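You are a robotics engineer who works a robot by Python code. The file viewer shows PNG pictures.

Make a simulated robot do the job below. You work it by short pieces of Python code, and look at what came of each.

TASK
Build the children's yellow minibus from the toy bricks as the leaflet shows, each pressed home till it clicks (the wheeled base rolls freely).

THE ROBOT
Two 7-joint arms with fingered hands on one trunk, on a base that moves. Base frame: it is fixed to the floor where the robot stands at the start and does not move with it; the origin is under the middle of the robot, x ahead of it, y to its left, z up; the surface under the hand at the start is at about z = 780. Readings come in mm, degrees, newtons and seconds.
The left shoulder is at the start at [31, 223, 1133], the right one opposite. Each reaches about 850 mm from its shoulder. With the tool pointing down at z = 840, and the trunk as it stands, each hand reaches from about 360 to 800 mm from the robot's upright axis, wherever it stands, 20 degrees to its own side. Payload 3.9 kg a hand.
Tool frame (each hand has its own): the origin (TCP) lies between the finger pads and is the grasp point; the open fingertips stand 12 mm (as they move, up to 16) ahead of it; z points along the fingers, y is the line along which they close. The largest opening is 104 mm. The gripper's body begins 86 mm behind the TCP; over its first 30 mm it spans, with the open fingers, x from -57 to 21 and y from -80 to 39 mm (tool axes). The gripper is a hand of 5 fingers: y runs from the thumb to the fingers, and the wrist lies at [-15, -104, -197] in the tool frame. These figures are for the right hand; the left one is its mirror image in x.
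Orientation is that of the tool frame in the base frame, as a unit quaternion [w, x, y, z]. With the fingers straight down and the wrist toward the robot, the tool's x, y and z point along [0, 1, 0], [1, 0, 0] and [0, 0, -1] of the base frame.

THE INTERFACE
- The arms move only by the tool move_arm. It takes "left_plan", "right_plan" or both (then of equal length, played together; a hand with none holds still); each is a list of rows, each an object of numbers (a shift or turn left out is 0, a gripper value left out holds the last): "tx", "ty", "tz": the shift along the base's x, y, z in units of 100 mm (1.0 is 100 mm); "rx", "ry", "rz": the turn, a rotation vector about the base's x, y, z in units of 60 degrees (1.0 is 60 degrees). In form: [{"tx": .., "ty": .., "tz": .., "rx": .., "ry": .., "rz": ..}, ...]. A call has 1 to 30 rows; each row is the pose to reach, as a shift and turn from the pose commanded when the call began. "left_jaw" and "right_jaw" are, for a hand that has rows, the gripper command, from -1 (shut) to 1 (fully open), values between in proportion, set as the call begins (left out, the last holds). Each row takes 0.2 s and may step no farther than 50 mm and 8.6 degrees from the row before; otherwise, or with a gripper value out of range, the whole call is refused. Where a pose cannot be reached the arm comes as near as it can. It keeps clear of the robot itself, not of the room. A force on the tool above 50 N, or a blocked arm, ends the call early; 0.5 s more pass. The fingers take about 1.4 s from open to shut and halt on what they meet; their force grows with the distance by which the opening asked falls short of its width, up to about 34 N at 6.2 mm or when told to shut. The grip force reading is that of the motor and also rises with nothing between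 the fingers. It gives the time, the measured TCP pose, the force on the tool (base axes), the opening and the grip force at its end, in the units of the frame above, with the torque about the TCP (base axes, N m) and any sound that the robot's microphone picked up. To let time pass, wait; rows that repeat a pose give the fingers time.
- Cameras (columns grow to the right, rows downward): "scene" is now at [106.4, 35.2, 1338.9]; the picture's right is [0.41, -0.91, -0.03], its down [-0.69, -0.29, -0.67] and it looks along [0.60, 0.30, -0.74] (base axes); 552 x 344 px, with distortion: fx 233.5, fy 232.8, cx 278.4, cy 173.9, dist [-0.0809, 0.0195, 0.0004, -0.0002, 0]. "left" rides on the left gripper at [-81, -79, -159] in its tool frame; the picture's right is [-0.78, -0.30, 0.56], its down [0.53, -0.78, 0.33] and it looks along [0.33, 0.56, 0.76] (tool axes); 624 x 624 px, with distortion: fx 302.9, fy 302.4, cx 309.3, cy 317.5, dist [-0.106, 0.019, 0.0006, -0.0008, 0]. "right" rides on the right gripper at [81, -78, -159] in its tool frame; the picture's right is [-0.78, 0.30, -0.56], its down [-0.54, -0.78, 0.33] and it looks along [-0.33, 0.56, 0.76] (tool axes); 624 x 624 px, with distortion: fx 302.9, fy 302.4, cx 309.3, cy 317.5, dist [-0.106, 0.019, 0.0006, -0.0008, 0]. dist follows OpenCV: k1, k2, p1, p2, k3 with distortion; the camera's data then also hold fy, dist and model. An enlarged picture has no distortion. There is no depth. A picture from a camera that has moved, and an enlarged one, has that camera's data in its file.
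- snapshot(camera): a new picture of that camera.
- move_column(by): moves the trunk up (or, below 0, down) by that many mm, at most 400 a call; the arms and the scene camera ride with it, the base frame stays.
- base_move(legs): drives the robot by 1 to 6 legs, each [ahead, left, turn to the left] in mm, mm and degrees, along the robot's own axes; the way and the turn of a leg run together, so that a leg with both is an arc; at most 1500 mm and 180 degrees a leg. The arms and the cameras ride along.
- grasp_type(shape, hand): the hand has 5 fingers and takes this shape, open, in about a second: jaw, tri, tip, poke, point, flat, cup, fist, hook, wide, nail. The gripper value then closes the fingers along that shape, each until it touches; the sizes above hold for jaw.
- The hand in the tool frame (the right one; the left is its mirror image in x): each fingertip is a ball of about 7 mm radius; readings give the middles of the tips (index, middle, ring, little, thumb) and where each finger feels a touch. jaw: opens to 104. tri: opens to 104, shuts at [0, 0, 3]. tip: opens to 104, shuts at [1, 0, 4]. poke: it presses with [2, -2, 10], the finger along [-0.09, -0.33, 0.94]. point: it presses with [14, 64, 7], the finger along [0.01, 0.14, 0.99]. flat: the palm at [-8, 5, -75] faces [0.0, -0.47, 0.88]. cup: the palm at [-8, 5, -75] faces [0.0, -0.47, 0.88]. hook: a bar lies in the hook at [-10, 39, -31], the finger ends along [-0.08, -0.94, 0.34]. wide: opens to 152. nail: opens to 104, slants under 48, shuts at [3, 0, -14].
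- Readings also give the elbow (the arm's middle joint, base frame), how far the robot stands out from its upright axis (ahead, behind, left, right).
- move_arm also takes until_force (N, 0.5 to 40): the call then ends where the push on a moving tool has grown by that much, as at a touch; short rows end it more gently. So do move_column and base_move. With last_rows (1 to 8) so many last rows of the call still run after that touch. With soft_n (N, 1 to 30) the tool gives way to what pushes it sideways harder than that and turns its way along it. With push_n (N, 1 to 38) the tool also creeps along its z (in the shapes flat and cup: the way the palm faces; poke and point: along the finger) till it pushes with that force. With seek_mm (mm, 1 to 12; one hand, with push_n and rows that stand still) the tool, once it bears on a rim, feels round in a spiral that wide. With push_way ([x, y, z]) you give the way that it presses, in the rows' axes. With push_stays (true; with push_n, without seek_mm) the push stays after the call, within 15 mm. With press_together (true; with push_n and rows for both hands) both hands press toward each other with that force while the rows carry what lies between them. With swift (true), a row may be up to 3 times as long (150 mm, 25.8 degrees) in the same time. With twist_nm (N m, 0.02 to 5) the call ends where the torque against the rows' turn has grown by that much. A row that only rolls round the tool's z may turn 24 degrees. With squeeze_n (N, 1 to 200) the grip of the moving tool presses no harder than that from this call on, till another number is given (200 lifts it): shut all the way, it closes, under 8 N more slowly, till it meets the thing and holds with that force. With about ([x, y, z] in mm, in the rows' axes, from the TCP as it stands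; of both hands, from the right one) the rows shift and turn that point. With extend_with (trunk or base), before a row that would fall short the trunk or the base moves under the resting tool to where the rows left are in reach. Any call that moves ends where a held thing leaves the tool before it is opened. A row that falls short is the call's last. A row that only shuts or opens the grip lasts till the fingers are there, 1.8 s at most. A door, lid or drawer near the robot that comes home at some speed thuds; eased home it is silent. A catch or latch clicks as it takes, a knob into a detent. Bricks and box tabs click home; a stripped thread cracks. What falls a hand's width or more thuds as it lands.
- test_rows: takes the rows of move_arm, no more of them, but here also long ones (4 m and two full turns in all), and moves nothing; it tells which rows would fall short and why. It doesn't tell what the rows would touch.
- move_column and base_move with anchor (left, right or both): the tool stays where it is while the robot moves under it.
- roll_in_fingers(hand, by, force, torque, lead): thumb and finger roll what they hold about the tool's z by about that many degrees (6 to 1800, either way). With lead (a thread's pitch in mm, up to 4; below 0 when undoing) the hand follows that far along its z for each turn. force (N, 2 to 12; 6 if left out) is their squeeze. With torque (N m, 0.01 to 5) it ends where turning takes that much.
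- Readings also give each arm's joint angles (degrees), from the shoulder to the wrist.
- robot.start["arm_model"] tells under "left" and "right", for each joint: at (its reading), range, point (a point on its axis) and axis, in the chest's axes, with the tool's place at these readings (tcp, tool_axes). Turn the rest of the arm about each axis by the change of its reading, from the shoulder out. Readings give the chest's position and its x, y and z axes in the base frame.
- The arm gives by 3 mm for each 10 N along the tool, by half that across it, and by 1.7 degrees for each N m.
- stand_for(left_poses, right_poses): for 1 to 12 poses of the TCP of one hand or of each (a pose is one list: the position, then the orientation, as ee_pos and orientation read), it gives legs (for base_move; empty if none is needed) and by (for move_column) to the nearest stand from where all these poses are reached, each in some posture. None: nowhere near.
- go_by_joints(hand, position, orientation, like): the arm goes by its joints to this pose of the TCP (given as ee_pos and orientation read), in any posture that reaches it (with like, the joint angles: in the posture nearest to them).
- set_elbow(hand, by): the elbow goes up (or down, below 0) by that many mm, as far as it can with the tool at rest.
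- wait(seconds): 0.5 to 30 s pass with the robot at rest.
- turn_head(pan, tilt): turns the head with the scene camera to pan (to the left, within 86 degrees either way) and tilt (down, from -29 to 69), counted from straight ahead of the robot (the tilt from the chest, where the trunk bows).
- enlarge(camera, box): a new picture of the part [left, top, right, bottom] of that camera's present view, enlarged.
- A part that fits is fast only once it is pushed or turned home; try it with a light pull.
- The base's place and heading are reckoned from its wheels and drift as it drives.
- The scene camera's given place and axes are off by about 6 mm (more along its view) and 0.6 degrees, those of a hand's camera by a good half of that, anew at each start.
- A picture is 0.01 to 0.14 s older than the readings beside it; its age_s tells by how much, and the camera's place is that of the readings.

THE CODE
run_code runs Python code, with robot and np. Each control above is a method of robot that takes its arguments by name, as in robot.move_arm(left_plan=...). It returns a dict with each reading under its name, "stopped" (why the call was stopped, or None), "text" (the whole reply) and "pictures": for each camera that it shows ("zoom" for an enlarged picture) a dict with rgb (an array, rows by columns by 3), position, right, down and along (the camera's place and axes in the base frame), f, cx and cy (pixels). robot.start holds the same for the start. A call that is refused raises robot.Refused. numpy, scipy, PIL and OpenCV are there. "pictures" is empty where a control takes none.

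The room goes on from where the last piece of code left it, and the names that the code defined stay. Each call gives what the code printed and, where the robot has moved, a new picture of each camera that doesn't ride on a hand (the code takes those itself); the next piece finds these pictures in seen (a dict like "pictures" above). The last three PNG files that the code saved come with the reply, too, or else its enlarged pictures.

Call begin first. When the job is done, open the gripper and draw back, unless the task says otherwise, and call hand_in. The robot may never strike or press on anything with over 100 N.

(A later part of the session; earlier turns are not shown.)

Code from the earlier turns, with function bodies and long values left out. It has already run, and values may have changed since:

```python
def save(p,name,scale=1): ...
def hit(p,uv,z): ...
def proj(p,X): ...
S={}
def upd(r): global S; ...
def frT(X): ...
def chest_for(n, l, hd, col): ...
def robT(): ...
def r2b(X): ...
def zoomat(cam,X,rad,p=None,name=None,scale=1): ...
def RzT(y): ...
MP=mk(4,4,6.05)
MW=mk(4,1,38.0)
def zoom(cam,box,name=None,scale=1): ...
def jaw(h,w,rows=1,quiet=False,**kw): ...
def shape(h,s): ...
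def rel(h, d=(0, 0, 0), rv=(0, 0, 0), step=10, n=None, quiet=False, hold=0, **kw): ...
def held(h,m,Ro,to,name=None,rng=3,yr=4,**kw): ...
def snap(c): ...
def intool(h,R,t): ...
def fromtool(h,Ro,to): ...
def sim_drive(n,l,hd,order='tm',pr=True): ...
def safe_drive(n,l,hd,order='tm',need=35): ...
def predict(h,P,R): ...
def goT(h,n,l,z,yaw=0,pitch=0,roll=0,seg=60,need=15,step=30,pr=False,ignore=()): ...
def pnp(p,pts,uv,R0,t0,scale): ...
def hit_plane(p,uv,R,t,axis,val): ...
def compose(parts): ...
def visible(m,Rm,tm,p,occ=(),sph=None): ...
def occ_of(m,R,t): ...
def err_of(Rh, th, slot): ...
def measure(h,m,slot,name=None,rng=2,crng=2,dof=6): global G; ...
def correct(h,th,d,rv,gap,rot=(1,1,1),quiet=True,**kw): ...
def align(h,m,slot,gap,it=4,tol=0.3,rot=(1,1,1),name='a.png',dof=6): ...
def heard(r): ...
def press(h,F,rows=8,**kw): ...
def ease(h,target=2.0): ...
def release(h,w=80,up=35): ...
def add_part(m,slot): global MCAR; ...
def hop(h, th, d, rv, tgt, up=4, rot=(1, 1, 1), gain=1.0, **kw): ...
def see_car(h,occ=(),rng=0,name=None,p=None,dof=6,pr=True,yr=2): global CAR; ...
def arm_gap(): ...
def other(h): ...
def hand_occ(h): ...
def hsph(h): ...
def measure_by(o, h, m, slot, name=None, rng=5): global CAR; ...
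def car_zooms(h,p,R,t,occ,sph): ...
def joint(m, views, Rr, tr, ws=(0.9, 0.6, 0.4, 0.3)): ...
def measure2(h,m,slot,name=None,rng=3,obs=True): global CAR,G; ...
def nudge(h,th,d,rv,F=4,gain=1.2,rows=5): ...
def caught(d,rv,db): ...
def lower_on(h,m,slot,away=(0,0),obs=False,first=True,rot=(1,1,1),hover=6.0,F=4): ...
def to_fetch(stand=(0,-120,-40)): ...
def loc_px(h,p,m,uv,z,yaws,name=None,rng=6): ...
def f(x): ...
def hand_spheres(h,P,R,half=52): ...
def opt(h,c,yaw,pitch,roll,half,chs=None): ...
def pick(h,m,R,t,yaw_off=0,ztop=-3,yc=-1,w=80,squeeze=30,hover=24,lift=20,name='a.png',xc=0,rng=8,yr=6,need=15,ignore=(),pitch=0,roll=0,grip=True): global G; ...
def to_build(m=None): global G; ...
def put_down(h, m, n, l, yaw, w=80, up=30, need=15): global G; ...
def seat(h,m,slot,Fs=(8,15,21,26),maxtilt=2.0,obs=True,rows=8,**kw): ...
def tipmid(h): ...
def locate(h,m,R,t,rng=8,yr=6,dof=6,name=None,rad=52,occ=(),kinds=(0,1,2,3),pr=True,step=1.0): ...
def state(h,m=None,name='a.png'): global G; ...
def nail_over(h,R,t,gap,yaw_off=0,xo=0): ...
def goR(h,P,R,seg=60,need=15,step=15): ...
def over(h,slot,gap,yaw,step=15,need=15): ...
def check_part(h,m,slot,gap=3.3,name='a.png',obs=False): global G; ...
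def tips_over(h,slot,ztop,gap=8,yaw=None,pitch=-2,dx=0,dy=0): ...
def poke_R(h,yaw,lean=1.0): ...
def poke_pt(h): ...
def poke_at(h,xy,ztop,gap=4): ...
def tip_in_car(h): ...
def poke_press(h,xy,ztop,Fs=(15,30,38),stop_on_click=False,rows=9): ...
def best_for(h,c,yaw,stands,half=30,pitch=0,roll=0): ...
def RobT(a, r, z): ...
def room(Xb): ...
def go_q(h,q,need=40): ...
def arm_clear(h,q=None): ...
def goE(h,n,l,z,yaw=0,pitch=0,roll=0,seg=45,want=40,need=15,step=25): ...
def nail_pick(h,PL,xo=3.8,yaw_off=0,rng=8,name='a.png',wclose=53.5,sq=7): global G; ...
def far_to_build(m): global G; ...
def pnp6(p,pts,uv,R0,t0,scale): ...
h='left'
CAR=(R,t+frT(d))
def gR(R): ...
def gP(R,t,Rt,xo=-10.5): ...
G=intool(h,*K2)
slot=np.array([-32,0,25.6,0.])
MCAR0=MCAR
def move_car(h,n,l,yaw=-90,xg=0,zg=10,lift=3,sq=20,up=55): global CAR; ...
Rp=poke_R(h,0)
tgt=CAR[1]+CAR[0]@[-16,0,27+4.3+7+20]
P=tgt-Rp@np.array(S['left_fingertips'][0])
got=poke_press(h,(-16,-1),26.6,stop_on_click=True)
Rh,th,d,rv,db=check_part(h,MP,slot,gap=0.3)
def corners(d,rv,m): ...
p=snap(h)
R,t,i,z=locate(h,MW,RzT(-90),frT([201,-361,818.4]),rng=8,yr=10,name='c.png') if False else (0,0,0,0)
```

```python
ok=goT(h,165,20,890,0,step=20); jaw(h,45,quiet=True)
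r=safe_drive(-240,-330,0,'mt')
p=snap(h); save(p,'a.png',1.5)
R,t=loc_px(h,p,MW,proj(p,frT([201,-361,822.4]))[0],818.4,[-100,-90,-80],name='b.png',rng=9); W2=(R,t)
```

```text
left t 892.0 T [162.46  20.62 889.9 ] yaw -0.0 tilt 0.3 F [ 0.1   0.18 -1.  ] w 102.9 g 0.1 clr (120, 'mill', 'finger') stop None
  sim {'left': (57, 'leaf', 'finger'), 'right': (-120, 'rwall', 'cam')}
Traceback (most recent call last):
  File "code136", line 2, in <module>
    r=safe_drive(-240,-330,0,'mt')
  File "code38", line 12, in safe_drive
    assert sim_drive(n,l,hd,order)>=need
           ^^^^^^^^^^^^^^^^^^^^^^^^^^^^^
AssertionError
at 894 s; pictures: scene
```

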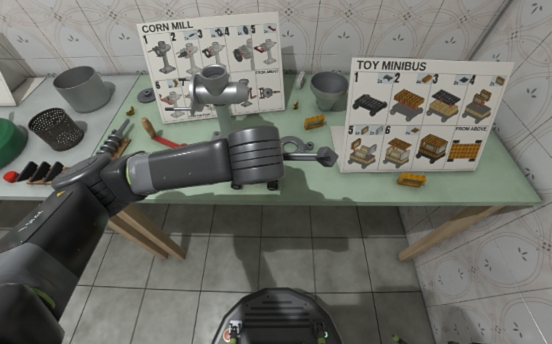

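```python
print(S['stands out'])
for st in [(-240,-165,0),(-200,-170,-20),(-160,-190,-30),(-140,-210,-40),(-180,-150,-30)]:
    print(st); sim_drive(*st,'tm'); best_for(h,[201,-361,818],0,[st+(0.95,)],half=20); best_for(h,[431,-110,815],-72,[st+(0.95,)],half=40,roll=-20)
for roll in (-30,-20,0,20,30): opt(h,[431,-110,815],-72,0,roll,40,chest_for(-160,-190,-30,0.95))
```

```text
[470.0, 391.0, 381.0, 511.0]
(-240, -165, 0)
  sim {'left': (56, 'leaf', 'finger'), 'right': (45, 'rwall', 'cam')}
  0 (-240, -165, 0, 0.95) [(105, 16, 'leaf-fing'), (90, 16, 'leaf-fing'), (75, 16, 'leaf-fing'), (60, 16, 'leaf-fing'), (40, 16, 'leaf-fing')] (array([  91.,  -18., -111.,   76.,   54.,  -76.,  105.]), 521)
  -72 (-240, -165, 0, 0.95) [] None
(-200, -170, -20)
  sim {'left': (43, 'leaf', 'finger'), 'right': (56, 'rwall', 'cam')}
  0 (-200, -170, -20, 0.95) [(105, 16, 'leaf-fing'), (90, 16, 'leaf-fing'), (75, 16, 'leaf-fing'), (60, 16, 'leaf-fing'), (40, 16, 'leaf-fing')] (array([  93.,    2., -112.,   99.,   54.,  -88.,  125.]), 439)
  -72 (-200, -170, -20, 0.95) [(105, -17, 'funn-fing'), (90, -17, 'funn-fing'), (75, -17, 'funn-fing'), (60, -17, 'funn-fing'), (40, -17, 'funn-fing')] (array([  85.,   41., -103.,   50.,  142.,  -61.,  -56.]), 588)
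(-160, -190, -30)
  sim {'left': (38, 'leaf', 'finger'), 'right': (67, 'rwall', 'cam')}
  0 (-160, -190, -30, 0.95) [(105, 16, 'leaf-fing'), (90, 16, 'leaf-fing'), (75, 16, 'leaf-fing'), (60, 16, 'leaf-fing'), (40, 16, 'leaf-fing')] (array([  94.,   11., -114.,  115.,   55.,  -96.,  139.]), 375)
  -72 (-160, -190, -30, 0.95) [(105, -31, 'mill-fore'), (90, -35, 'mill-fore'), (75, -19, 'mill-fore'), (60, -17, 'funn-fing'), (40, -17, 'funn-fing')] (array([  83.,   68., -101.,   77.,  135.,  -52.,  -49.]), 518)
(-140, -210, -40)
  sim {'left': (-10, 'leaf', 'elbow'), 'right': (91, 'rwall', 'cam')}
  0 (-140, -210, -40, 0.95) [(105, -8, 'leaf-elbo'), (90, -8, 'leaf-elbo'), (75, 16, 'leaf-fing'), (60, 16, 'leaf-fing'), (40, 16, 'leaf-fing')] (array([  94.,   20., -117.,  127.,   56., -101.,  152.]), 320)
  -72 (-140, -210, -40, 0.95) [(105, -34, 'mill-fore'), (90, -37, 'mill-fore'), (75, -18, 'mill-fore'), (60, -17, 'funn-fing'), (40, -17, 'funn-fing')] (array([  1.,  87., -20.,  89., 132., -51., -49.]), 477)
(-180, -150, -30)
  sim {'left': (54, 'leaf', 'finger'), 'right': (107, 'rwall', 'cam')}
  0 (-180, -150, -30, 0.95) [(105, 16, 'leaf-fing'), (90, 16, 'leaf-fing'), (75, 16, 'leaf-fing'), (60, 16, 'leaf-fing'), (40, 16, 'leaf-fing')] (array([  94.,    8., -113.,  105.,   56.,  -93.,  133.]), 417)
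  -72 (-180, -150, -30, 0.95) [(105, -32, 'mill-fore'), (90, -38, 'mill-fore'), (75, -22, 'mill-fore'), (60, -17, 'funn-fing'), (40, -17, 'funn-fing')] (array([  84.,   61., -102.,   71.,  137.,  -52.,  -48.]), 537)
(-72, 0, -30) [(-24, 'funnel', 5), (37, 'corn', 25), (54, 'rib', 13)] | [(100, -36), (80, -32), (60, -24), (40, -24), (20, -24), (0, -24)] ([(-24, 'funnel', 'hand'), (-2, 'mill', 'fore')], array([  94.,   61., -124.,   66.,  160.,  -59.,  -61.]), 551)
(-72, 0, -20) [(-17, 'funnel', 21), (54, 'rib', 13), (66, 'mill', 25)] | [(100, -30), (80, -26), (60, -17), (40, -17), (20, -17), (0, -17)] ([(-17, 'funnel', 'finger'), (6, 'mill', 'fore')], array([ 103.,   64., -131.,   77.,  154.,  -47.,  -60.]), 518)
(-72, 0, 0) [(-18, 'funnel', 24), (50, 'mill', 25), (50, 'rib', 14)] | [(100, -18), (80, -18), (60, -18), (40, -18), (20, -18), (0, -18)] ([(-18, 'funnel', 'finger'), (-12, 'mill', 'fore')], array([ 35.,  69., -38.,  96.,  89., -54., -30.]), 452)
(-72, 0, 20) [(-2, 'funnel', 24), (44, 'rib', 14), (50, 'leaf', 1)] | [(100, -2), (80, -2), (60, -2), (40, -2), (20, -2), (0, -2)] ([(-2, 'funnel', 'finger'), (22, 'mill', 'fore')], array([ 22.,  69., -29., 110.,  58., -47., -15.]), 393)
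(-72, 0, 30) [(8, 'funnel', 24), (38, 'leaf', 1), (41, 'rib', 14)] | [(100, 8), (80, 8), (60, 8), (40, 8), (20, 8), (0, 8)] ([(8, 'funnel', 'finger'), (38, 'leaf', 'hand')], array([ 16.,  69., -28., 116.,  40., -47.,  -8.]), 369)
at 894 s; pictures: none, as the robot has not moved
```

```python
r=safe_drive(-240,-150,0,'mt')
assert not r['stopped']
ok=goT(h,175,-320,885,0,step=20,pr=True); print(S['left_joint angles'])
p=snap(h); save(p,'a.png',1.5)
R,t=loc_px(h,p,MW,proj(p,frT([201,-361,822.4]))[0],818.4,[-100,-90,-80],name='b.png',rng=9); W2=(R,t)
```

```text
sim {'left': (57, 'leaf', 'finger'), 'right': (60, 'rwall', 'cam')}
drive [[1.3, -160.9, 0.0]] -> [-240.96 -155.26    0.1 ] stop None out [470.0, 391.0, 380.0, 511.0]
    [ 167.87 -184.82  887.5 ] elb [ 81.74 119.53 997.6 ] [(74, 'leaf', 'finger'), (118, 'rib', 'finger')]
    [ 171.1  -230.14  889.8 ] elb [ 102.48   82.64 1043.  ] [(75, 'leaf', 'finger'), (115, 'rib', 'finger')]
    [ 170.07 -274.72  883.3 ] elb [ 103.69   41.96 1051.7 ] [(72, 'leaf', 'finger'), (123, 'rib', 'finger')]
    [ 176.35 -320.92  885.9 ] elb [  99.74   -1.48 1069.4 ] [(70, 'leaf', 'finger'), (131, 'rib', 'finger')]
left t 899.7 T [ 176.35 -320.92  885.9 ] yaw 0.1 tilt 0.1 F [-0.15 -0.49 -0.5 ] w 44.6 g 0.1 clr (70, 'leaf', 'finger') stop None
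[80.8, -9.6, -88.2, 90.2, 40.3, -98.7, 95.2]
T [ 203.74 -363.56  817.93] ypr [-99.38   0.07   0.17] 248 265
at 900 s; pictures: scene, a.png, b.png
```

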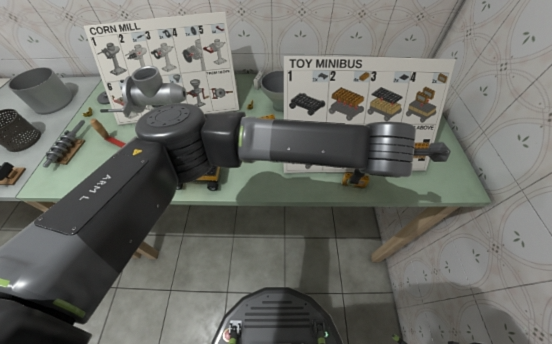

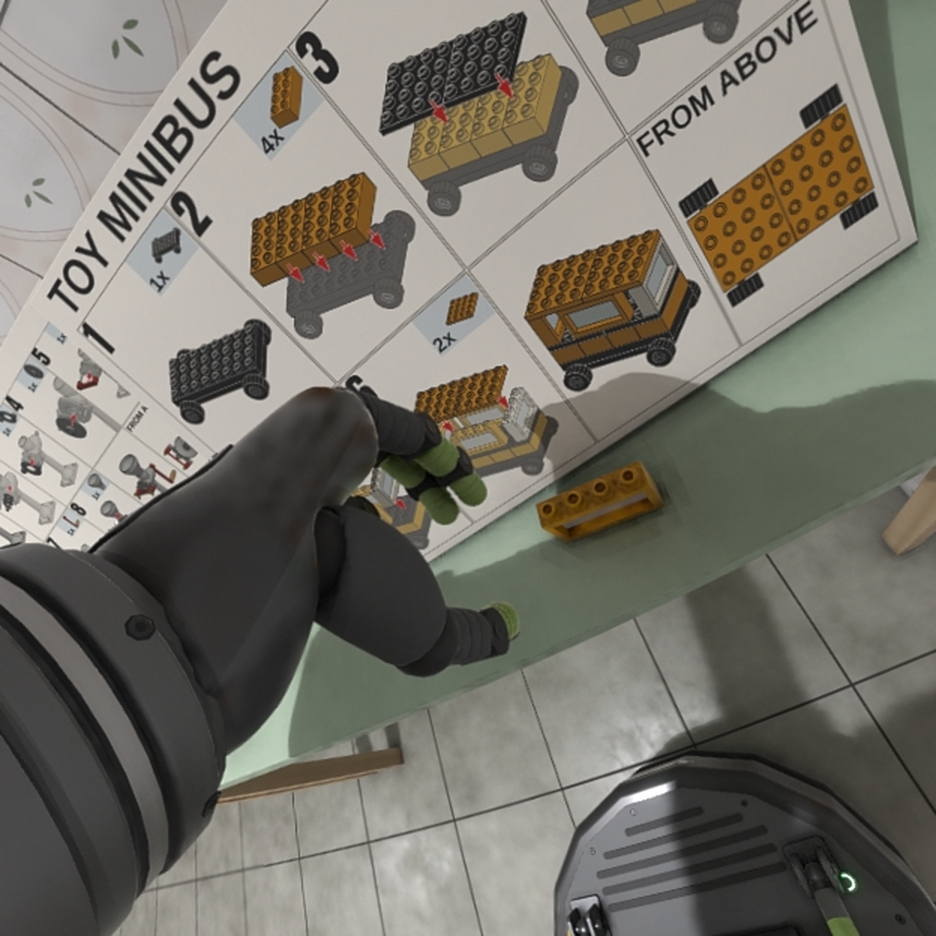

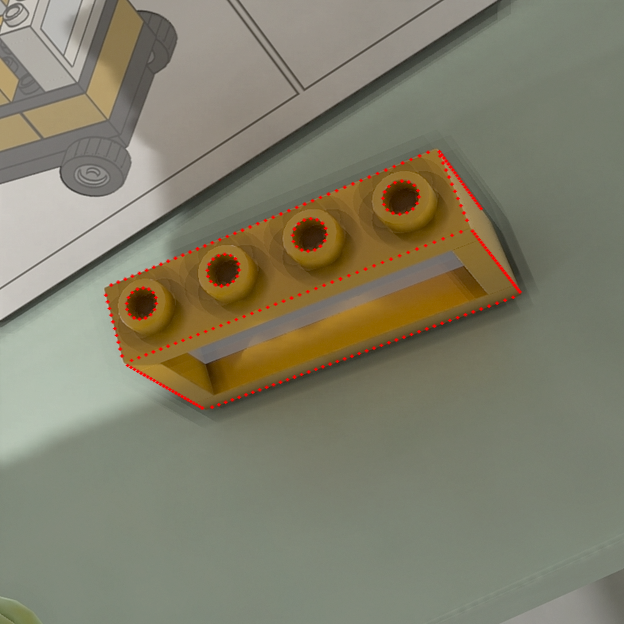

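```python
jaw(h,34,quiet=True); print(S['left_fingertips'])
zz=zoomat(h,hit(p,(400,195),900) ,60,p,'c.png',1.3)
ok=pick(h,MW,*W2,yaw_off=90,ztop=0.5,yc=-0.8,hover=26,rng=3,grip=False,need=10)
state(h,MW,'a.png')
```

```text
[[-8.3, 24.3, 4.6], [8.7, 24.0, 4.9], [24.7, -7.1, -54.8], [36.7, -8.0, -61.7], [0.5, -24.1, 2.4]]
  loc T [ 203.46 -363.62  817.84] ypr [-99.4    0.06   0.15] s 2.58 n 266 inl 256 med 0.026
left t 902.9 T [ 203.32 -366.    844.9 ] yaw -9.3 tilt 0.1 F [-0.25  0.59  0.6 ] w 35.2 g 0.1 clr (29, 'leaf', 'finger') stop None
  loc T [ 203.87 -365.2   817.76] ypr [-99.39  -0.03   0.11] s 2.77 n 224 inl 222 med 0.026
  before grip [-2.91 -1.7  -0.39]
  w 35.2 g 0.1 Fz 0.0 tips [-8.3, 24.3, 4.6] [-0.2, -24.9, 1.8] touch None None
  held: t [-1.13 -0.86 -0.25] ypr [-89.92   0.06   0.08] n 207 inl 205 med 0.028
   top z 817.6
at 905 s; pictures: scene, c.png, a.png
```

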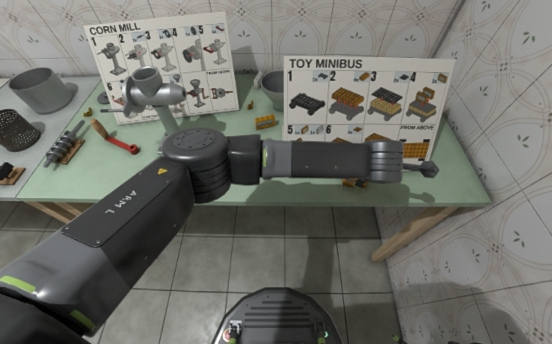

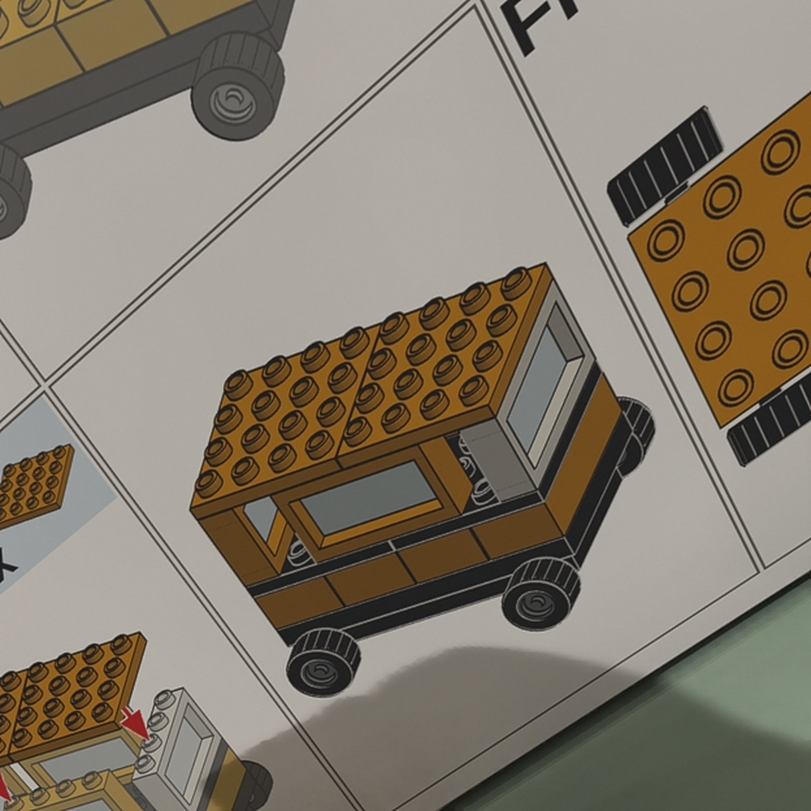

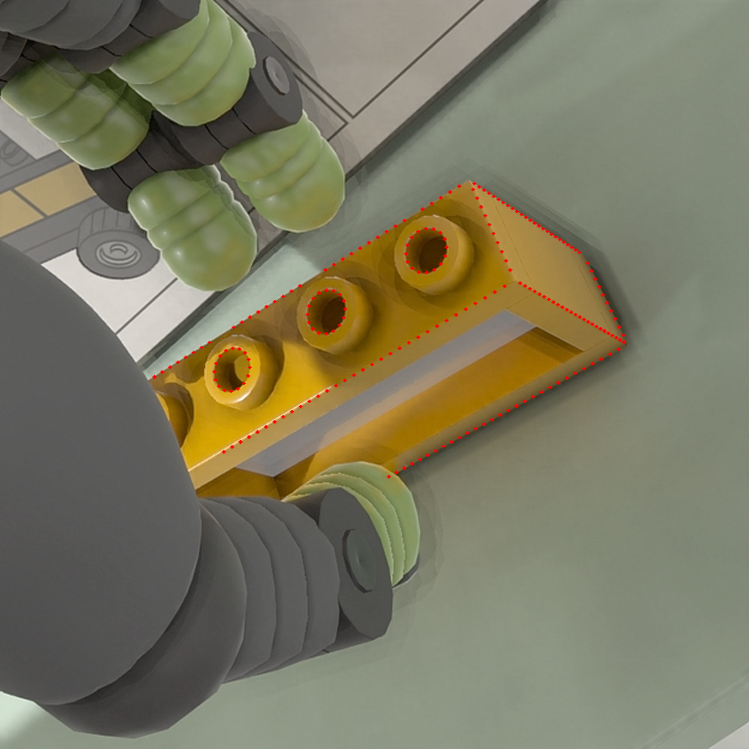

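```python
jaw(h,0,squeeze_n=7,rows=2,quiet=True); state(h,MW)
rel(h,(0,0,6),step=3,quiet=True,hold=1); state(h,MW)
jaw(h,0,squeeze_n=16,rows=3,quiet=True); state(h,MW)
```

```text
w 10.4 g 6.8 Fz 0.18 tips [-9.5, 11.3, 4.0] [-0.8, -14.8, 3.9] touch ([-9.0, 7.2, 4.1], [0.0, -10.0, 3.6]) None
  held: t [-0.71 -2.02 -0.17] ypr [-82.6    0.04  -1.91] n 191 inl 181 med 0.028
   top z 817.7
  w 11.4 g 7.0 Fz 0.0 tips [-7.7, 11.7, 3.7] [-0.9, -15.7, 2.5] touch ([-9.3, 7.4, 2.3], [-0.4, -10.8, 3.3]) None
  held: t [-0.49 -2.69 -0.34] ypr [-82.04  -0.57  -1.64] n 186 inl 183 med 0.026
   top z 823.5
  w 9.6 g 15.6 Fz -0.39 tips [-8.4, 10.7, 4.4] [-0.1, -14.8, 3.3] touch ([-9.5, 6.5, 5.0], [-0.1, -10.1, 3.0]) None
  held: t [-0.29 -2.59 -0.32] ypr [-84.68   0.41  -1.81] n 188 inl 183 med 0.024
   top z 823.5
at 908 s; pictures: scene, a.png
```

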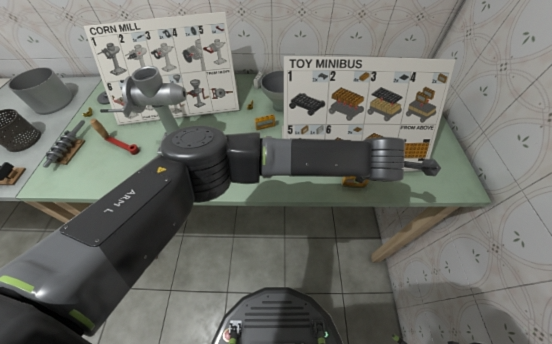

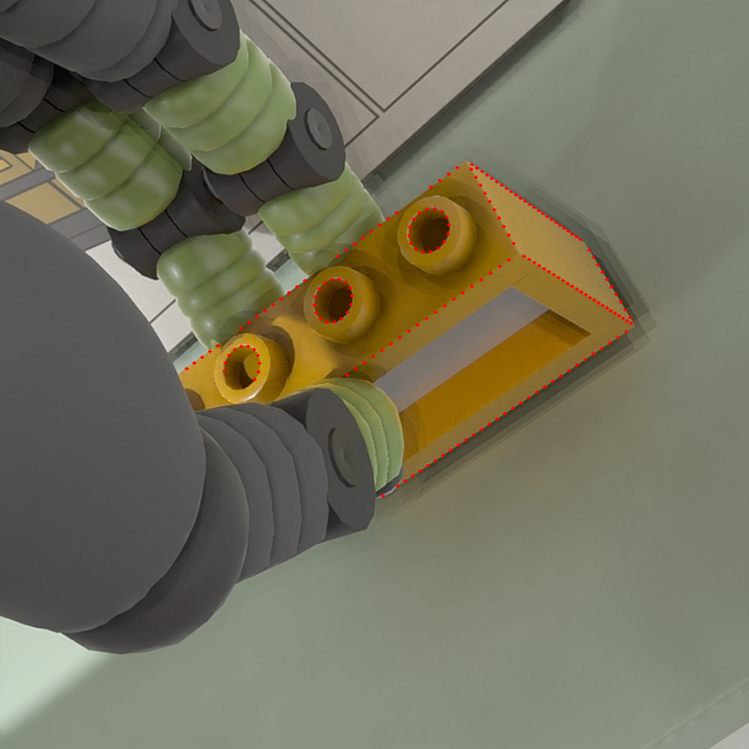

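```python
jaw(h,0,squeeze_n=24,rows=3,quiet=True); state(h,MW)
rel(h,(-10,0,25),step=8,quiet=True); state(h,MW); g0=G[1].copy()
ok=goT(h,195,-170,900,0,step=18); state(h,MW)
assert ok and np.abs(G[1]-g0).max()<1.5
r=safe_drive(-240,10,0,'mt'); assert not r['stopped']
state(h,MW)
ok=goT(h,215,20,905,0,step=18)
see_car(h,occ=[occ_of(MW,*fromtool(h,*G))],rng=8,name='b.png')
```

```text
w 7.6 g 24.8 Fz -0.5 tips [-8.4, 10.7, 4.4] [-1.5, -15.0, 3.8] touch ([-8.8, 6.2, 3.2], [-2.2, -11.4, 3.4]) None
  held: t [-2.1  -3.01 -0.32] ypr [-81.4    0.08  -0.64] n 190 inl 182 med 0.022
   top z 823.4
  w 8.3 g 24.3 Fz -0.5 tips [-8.4, 10.7, 4.4] [-1.8, -15.2, 2.7] touch ([-8.9, 7.2, 2.6], [0.2, -10.3, 2.9]) None
  held: t [-0.45 -2.49 -0.23] ypr [-82.58   0.54  -1.49] n 183 inl 176 med 0.023
   top z 848.9
left t 914.7 T [ 194.66 -169.62  901.  ] yaw 0.1 tilt 0.0 F [ 0.16 -0.54  0.  ] w 8.6 g 24.7 clr (69, 'leaf', 'finger') stop None
   >> left_touch: [[-9.4, 7.0, 3.2], [8.1, 3.2, 3.2], -, -, [-1.9, -10.6, 1.9]]
  w 8.6 g 24.7 Fz 0.0 tips [-8.2, 10.7, 3.2] [-1.7, -14.9, 3.4] touch ([-9.4, 7.0, 3.2], [-1.9, -10.6, 1.9]) None
  held: t [-1.52 -3.1  -0.48] ypr [-79.32   1.64   0.74] n 184 inl 170 med 0.02
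   top z 901.7
  sim {'left': (36, 'leaf', 'finger'), 'right': (61, 'rwall', 'cam')}
drive [[1.3, 165.3, 0.0]] -> [-236.25   14.31    0.5 ] stop None out [485.0, 391.0, 355.0, 511.0]
  w 7.9 g 24.3 Fz 0.2 tips [-8.2, 10.7, 3.2] [-1.0, -15.2, 2.8] touch ([-9.4, 5.8, 3.3], [0.6, -11.1, 2.9]) None
  held: t [-1.2  -2.98 -0.39] ypr [-82.94   0.03   0.12] n 184 inl 169 med 0.028
   top z 900.9
left t 917.5 T [215.34  17.88 903.6 ] yaw 0.1 tilt 0.1 F [ 0.13 -0.18 -0.5 ] w 7.9 g 23.8 clr (81, 'mill', 'finger') stop None
   >> left_touch: [[-8.6, 6.2, 3.0], [6.8, 4.1, 3.4], -, -, [0.0, -9.9, 2.8]]
  car T [231.4   68.78 812.43] ypr [-92.09   0.1    0.18] n 1139 inl 895 med 0.081
at 917 s; pictures: scene, a.png, b.png
```

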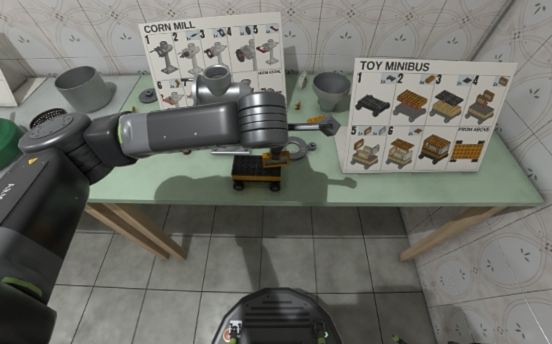

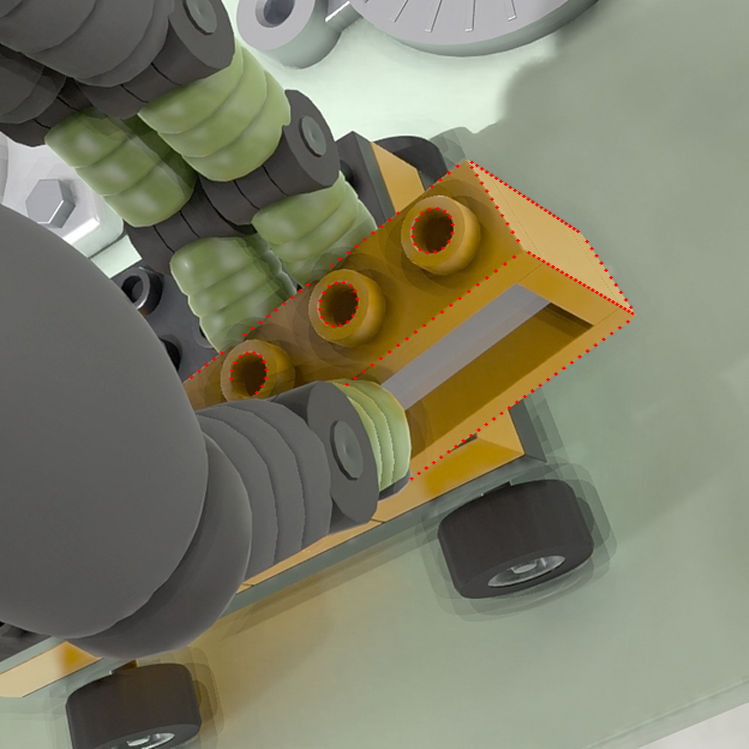

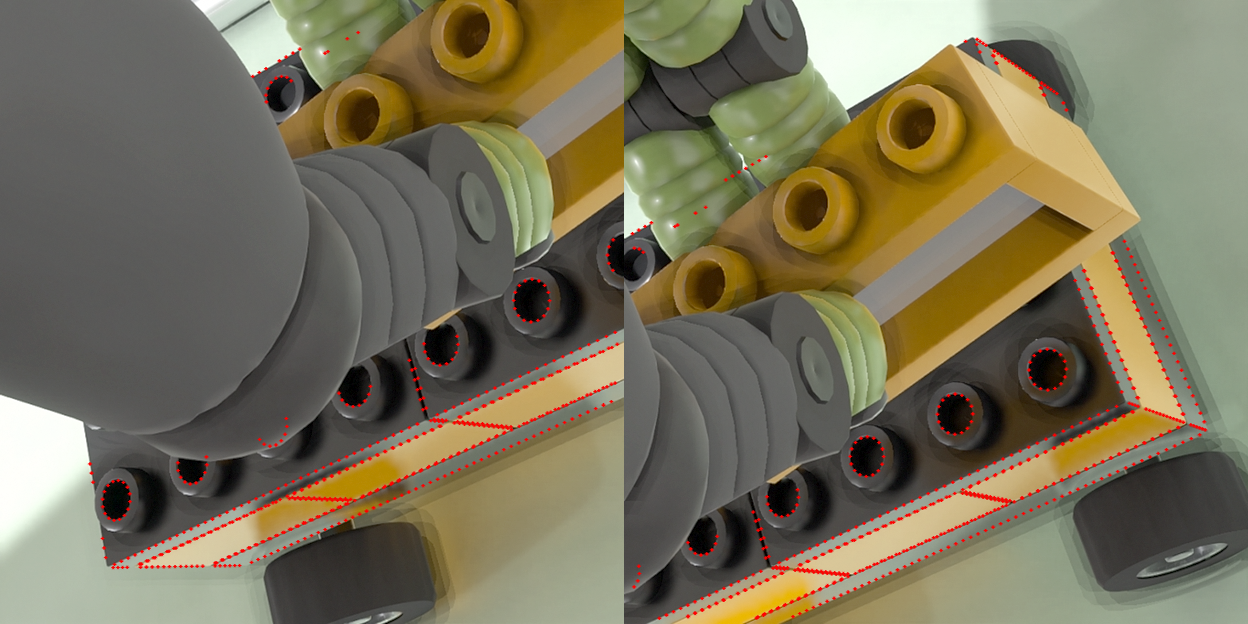

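```python
def jit(h,m,n=4):
    global G
    for k in range(n):
        upd(robot.wait(seconds=0.5)); G=held(h,m,*G,rng=2)
print('24'); jit(h,MW)
jaw(h,0,squeeze_n=12,rows=3,quiet=True); print('12',S['left_gripper_force']); jit(h,MW)
```

```text
24
  held: t [-1.29 -3.19 -0.76] ypr [-83.11  -0.     0.08] n 185 inl 177 med 0.025
  held: t [-1.25 -3.1  -0.68] ypr [-82.96  -0.1    0.05] n 185 inl 175 med 0.029
  held: t [-1.23 -3.08 -0.66] ypr [-82.93  -0.08   0.02] n 186 inl 177 med 0.029
  held: t [-1.23 -3.09 -0.67] ypr [-82.93  -0.09   0.03] n 186 inl 177 med 0.028
12 12.5
  held: t [-0.99 -2.85 -0.36] ypr [-88.63  -1.08  -2.48] n 191 inl 183 med 0.027
  held: t [-1.37 -2.63 -0.37] ypr [-87.12  -0.73  -3.01] n 192 inl 177 med 0.026
  held: t [-1.36 -2.59 -0.34] ypr [-87.11  -0.75  -3.07] n 191 inl 180 med 0.028
  held: t [-1.5  -3.   -0.32] ypr [-83.     2.28  -0.33] n 186 inl 180 med 0.028
at 923 s; pictures: scene, 1949_zoom.png, 1953_zoom.png, 1957_zoom.png
```

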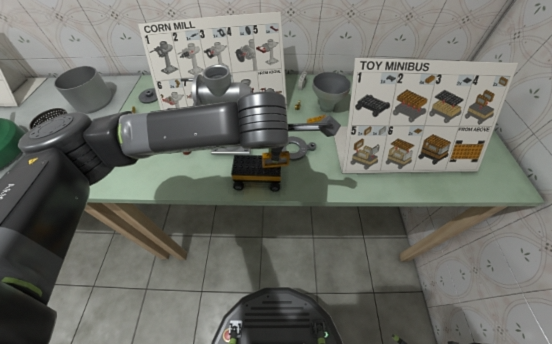

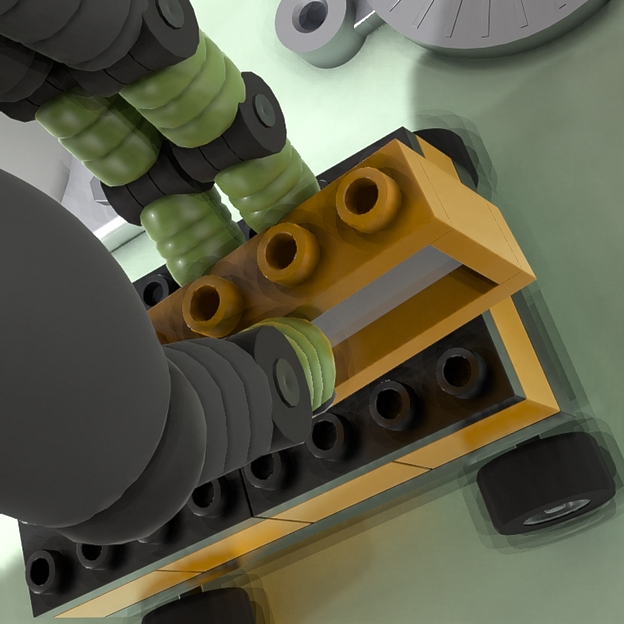

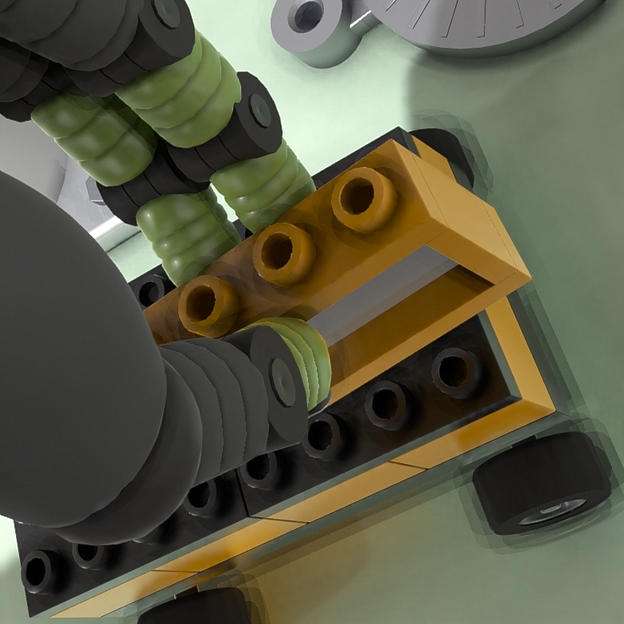

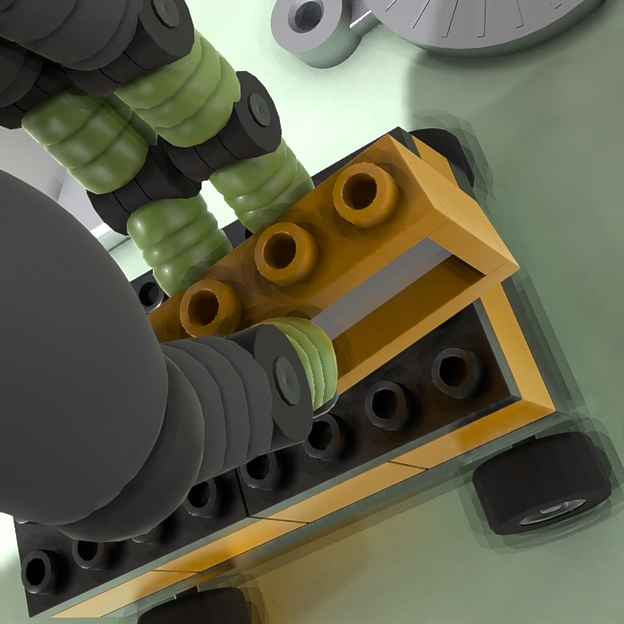

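```python
jaw(h,0,squeeze_n=26,rows=4,quiet=True); print(S['left_gripper_force']); jit(h,MW,2)
slot=np.array([0,24,64.0,0])
ok=over(h,slot,18,-5,step=12)
for k in range(3):
    Rh,th,d,rv,db=measure2(h,MW,slot,obs=False,name='a.png'); rel(h,(0,0,-1),quiet=True,hold=1)
```

```text
25.9
  held: t [-1.55 -2.49 -0.31] ypr [-82.77   0.65  -2.24] n 194 inl 188 med 0.024
  held: t [-1.56 -2.48 -0.32] ypr [-82.76   0.67  -2.27] n 194 inl 189 med 0.026
left t 926.5 T [256.95  67.84 893.5 ] yaw -9.5 tilt 2.4 F [ 0.33 -0.64  0.2 ] w 7.0 g 26.5 clr (25, 'mill', 'finger') stop None
   >> left_touch: [[-9.1, 6.5, 3.7], [8.5, 5.2, 3.9], -, -, [0.1, -9.7, 2.5]]
  err bottom xy [ 0.76 -1.84] gap 18.24 rot [-0.67 -0.51 -1.1 ] | [[[170, 181], [1425, 1635]]] | car T [230.82  69.55 811.72] ypr [-92.13   0.37   0.11] | G [-1.27 -2.59 -0.46]
  err bottom xy [ 0.81 -1.74] gap 18.18 rot [-0.66 -0.51 -1.  ] | [[[171, 185], [1426, 1636]]] | car T [230.7   69.53 811.77] ypr [-92.14   0.35   0.1 ] | G [-1.25 -2.54 -0.38]
  err bottom xy [ 2.01 -1.21] gap 16.53 rot [ 0.09 -1.51 -4.43] | [[[182, 189], [1483, 1637]]] | car T [232.54  69.92 811.06] ypr [-92.11   0.14   0.02] | G [-1.02 -3.05 -0.17]
at 928 s; pictures: scene, a.png
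```

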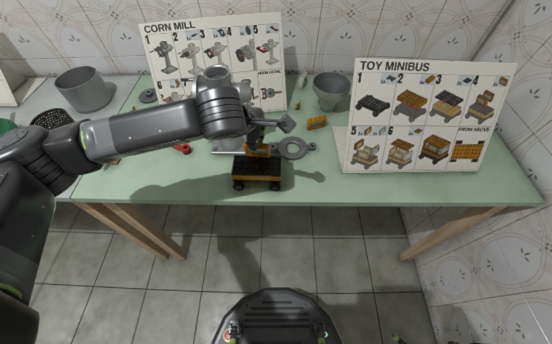

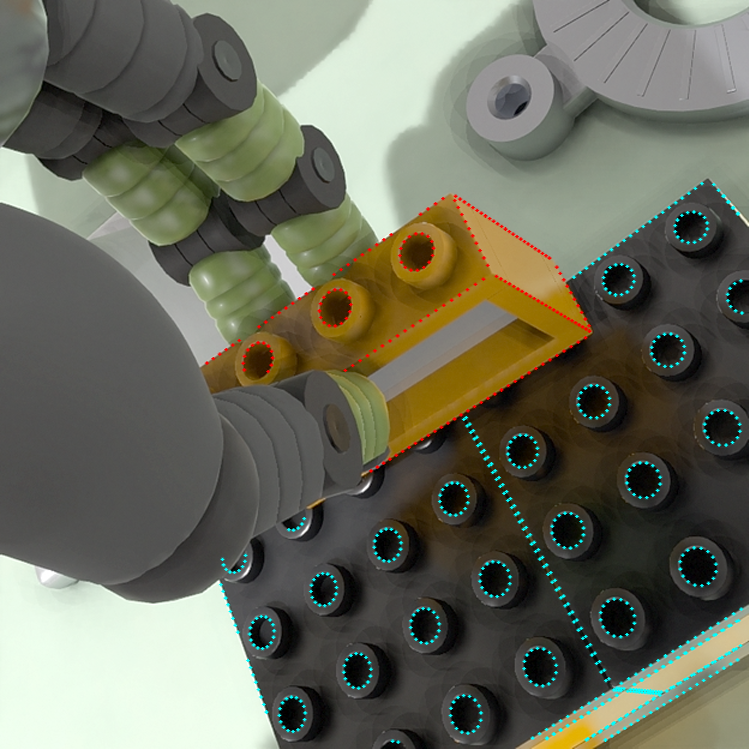

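```python
jaw(h,0,squeeze_n=200,rows=4,quiet=True); print(S['left_gripper_force'],S['left_grip_width'])
for k in range(8):
    rel(h,(0,0,0.5*(-1)**k),quiet=True,hold=1); G=held(h,MW,*G,rng=2,name='a.png'); print('     ',S['left_gripper_force'],S['left_fingertips'][:2],S['left_fingertips'][4])
```

```text
33.9 6.3
  held: t [-0.17 -3.06 -0.13] ypr [-87.04  -1.14  -1.43] n 187 inl 179 med 0.028
      34.1 [[-7.9, 9.6, 2.6], [8.8, 7.4, 3.8]] [-0.7, -14.3, 3.0]
  held: t [-0.19 -3.09 -0.17] ypr [-87.03  -1.13  -1.4 ] n 188 inl 181 med 0.032
      34.0 [[-7.9, 9.6, 2.6], [8.8, 7.4, 3.8]] [-0.7, -14.3, 3.0]
  held: t [-0.19 -3.09 -0.17] ypr [-87.02  -1.12  -1.4 ] n 187 inl 181 med 0.031
      34.1 [[-7.9, 9.6, 2.6], [8.8, 7.4, 3.8]] [-0.7, -14.3, 3.0]
  held: t [-0.18 -3.07 -0.14] ypr [-87.03  -1.14  -1.42] n 188 inl 180 med 0.033
      34.3 [[-7.9, 9.6, 2.6], [8.8, 7.4, 3.8]] [-0.7, -14.3, 3.0]
  held: t [-0.23 -3.08 -0.13] ypr [-87.01  -1.03  -1.35] n 185 inl 178 med 0.031
      33.8 [[-7.9, 9.6, 2.6], [8.8, 7.4, 3.8]] [-0.7, -14.3, 3.0]
  held: t [-0.73 -3.32 -0.22] ypr [-85.65   0.06  -0.55] n 184 inl 178 med 0.026
      33.8 [[-6.4, 9.3, 3.0], [8.8, 7.4, 3.8]] [-0.7, -14.3, 3.0]
  held: t [-0.74 -3.33 -0.23] ypr [-85.64   0.06  -0.54] n 185 inl 178 med 0.028
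      33.5 [[-6.4, 9.3, 3.0], [8.8, 7.4, 3.8]] [-0.7, -14.3, 3.0]
  held: t [-0.74 -3.33 -0.23] ypr [-85.64   0.06  -0.54] n 184 inl 176 med 0.026
      33.8 [[-6.4, 9.3, 3.0], [8.8, 7.4, 3.8]] [-0.7, -14.3, 3.0]
at 933 s; pictures: scene, a.png
```

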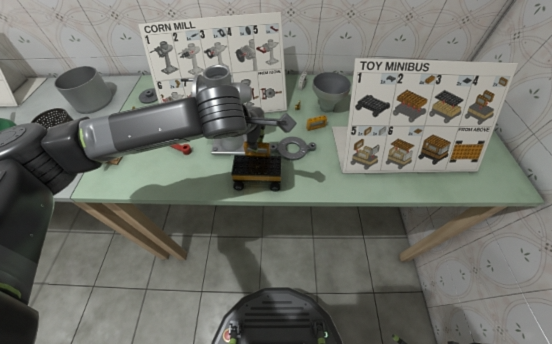

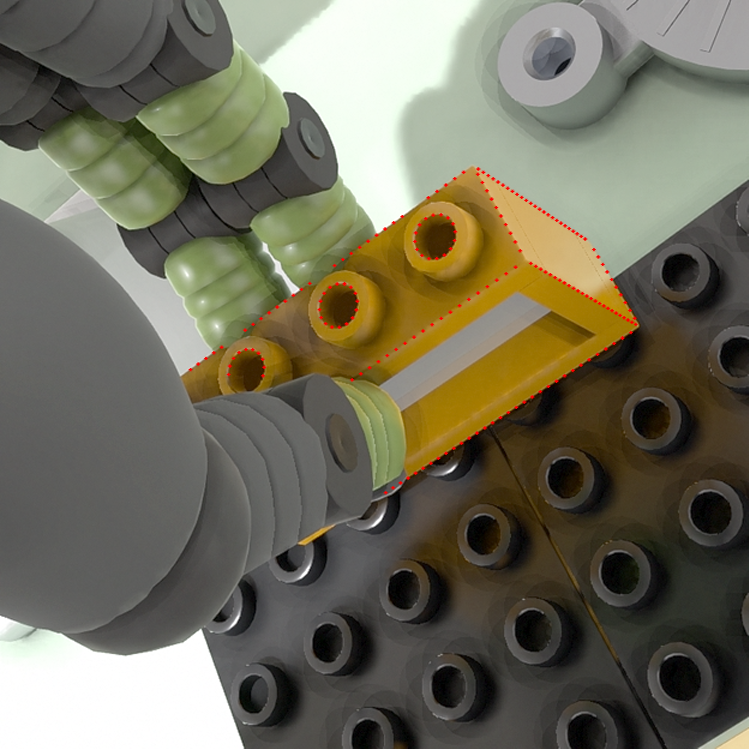

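```python
ok=lower_on(h,MW,slot,first=False); print(ok)
```

```text
err bottom xy [1.06 0.38] gap 16.33 rot [ 1.77 -0.86 -2.87] | [[[177, 185], [1449, 1603]]] | car T [231.29  67.92 812.04] ypr [-92.22   0.18   0.07] | G [-0.78 -3.4  -0.35]
  err bottom xy [0.19 0.07] gap 10.06 rot [ 0.06  0.   -0.11] | [[[178, 184], [1475, 1575]]] | car T [231.68  70.2  811.87] ypr [-92.11   0.07   0.01] | G [-0.79 -3.41 -0.35]
  err bottom xy [0.54 0.12] gap 5.13 rot [ 0.06  0.   -0.44] | [[[169, 183], [1449, 1548]]] | car T [231.32  68.63 811.56] ypr [-92.08   0.06   0.04] | G [-0.91 -3.47 -0.43]
left t 937.7 T [258.45  67.25 880.3 ] yaw -6.5 tilt 0.6 F [0.38 0.48 1.  ] w 5.5 g 34.4 clr (28, 'mill', 'finger') stop stopped in row 7 (left hand): the force on the tool changed by as much as was asked; the commanded pose now lies on the row's line, as far along as the tool got
   >> left_touch: [[-10.6, 4.8, 3.0], [7.6, 3.3, 4.6], -, -, [-0.4, -10.9, 2.7]]
  err bottom xy [0.04 0.27] gap 3.88 rot [ 0.24 -0.1  -2.72] | [[[174, 186], [1459, 1584]]] | car T [232.27  67.7  811.43] ypr [-92.06   0.11   0.04] | G [-1.62 -3.62 -0.49]
  nudge F [-0.26 -0.89  3.  ] None []
  err bottom xy [-0.07  0.01] gap 2.98 rot [ 0.33 -0.2   0.3 ] | [[[178, 187], [1427, 1535]]] | car T [230.93  68.7  812.87] ypr [-92.12   0.12  -0.05] | G [-1.09 -3.55 -0.72]
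True
at 939 s; pictures: scene, a.png
```

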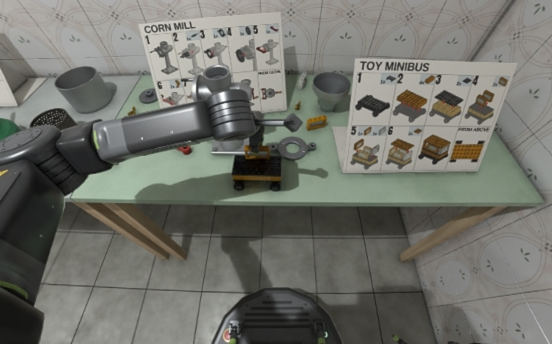

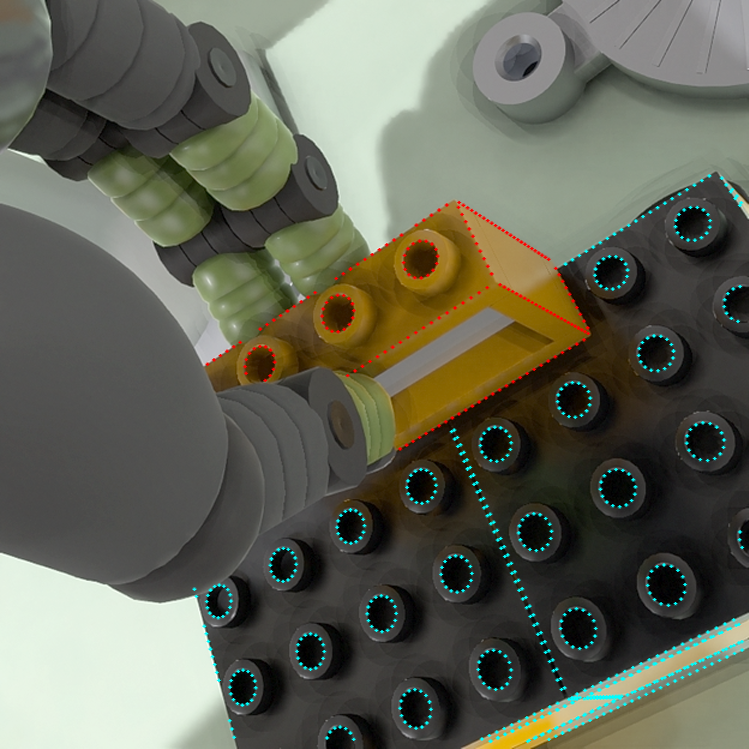

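```python
ok=seat(h,MW,slot,Fs=(8,12,16,21),obs=False,rows=7); print(ok)
```

```text
press 8 F [-0.3  -0.05  6.55] tq [-0.    0.01 -0.14] stop None []
  err bottom xy [-0.04  0.06] gap 2.75 rot [-0.08 -0.36  0.36] | [[[173, 186], [1462, 1561]]] | car T [232.32  66.53 811.51] ypr [-92.     0.03  -0.05] | G [-1.03 -3.5  -1.  ]
  press 12 F [-0.12  0.09  9.65] tq [ 0.03  0.01 -0.11] stop None ['heard: click']
  err bottom xy [-0.1   0.09] gap -0.17 rot [ 0.3  -0.09  0.19] | [[[172, 186], [1420, 1517]]] | car T [231.75  67.52 811.85] ypr [-91.95   0.14   0.16] | G [-1.5  -3.69 -1.22]
True
at 943 s; pictures: scene, a.png
```

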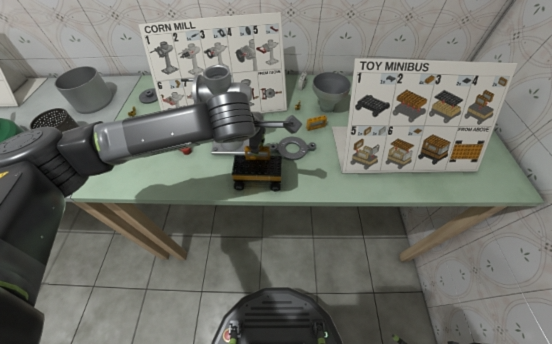

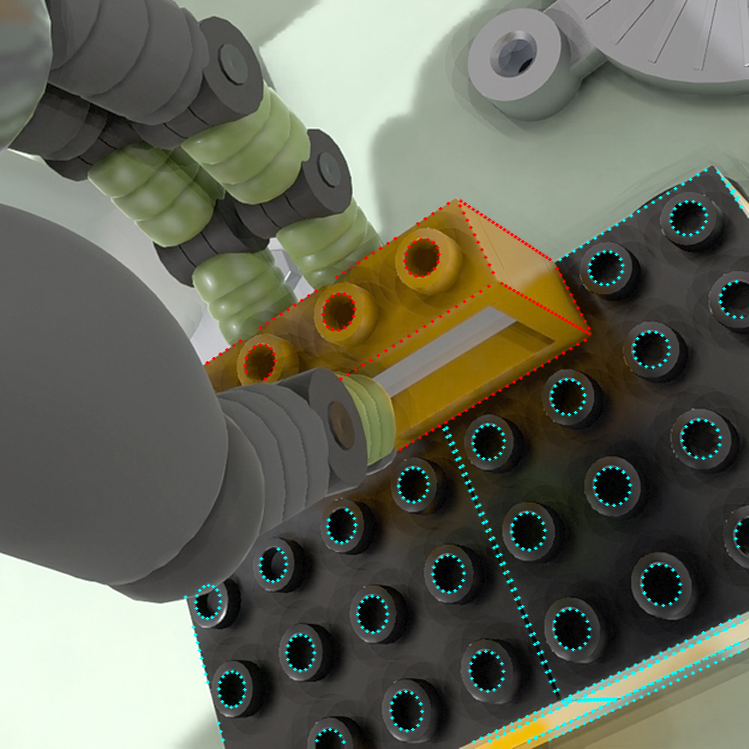

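```python
release(h,32,35); add_part(MW,slot)
ok=goT(h,205,45,930,0,step=15); see_car(h,rng=4,name='b.png')
```

```text
eased to 2.63
[]
left t 947.7 T [257.32  68.32 907.7 ] yaw -3.4 tilt 0.5 F [ 0.09 -0.05  0.2 ] w 32.8 g 0.0 clr (24, 'mill', 'finger') stop None
left t 949.4 T [205.56  45.82 928.7 ] yaw -0.3 tilt 0.3 F [-0.23 -1.24  0.1 ] w 32.8 g 0.1 clr (82, 'mill', 'finger') stop None
  car T [230.64  68.31 811.6 ] ypr [-92.01  -0.06   0.29] n 2011 inl 1604 med 0.066
at 949 s; pictures: scene, b.png
```

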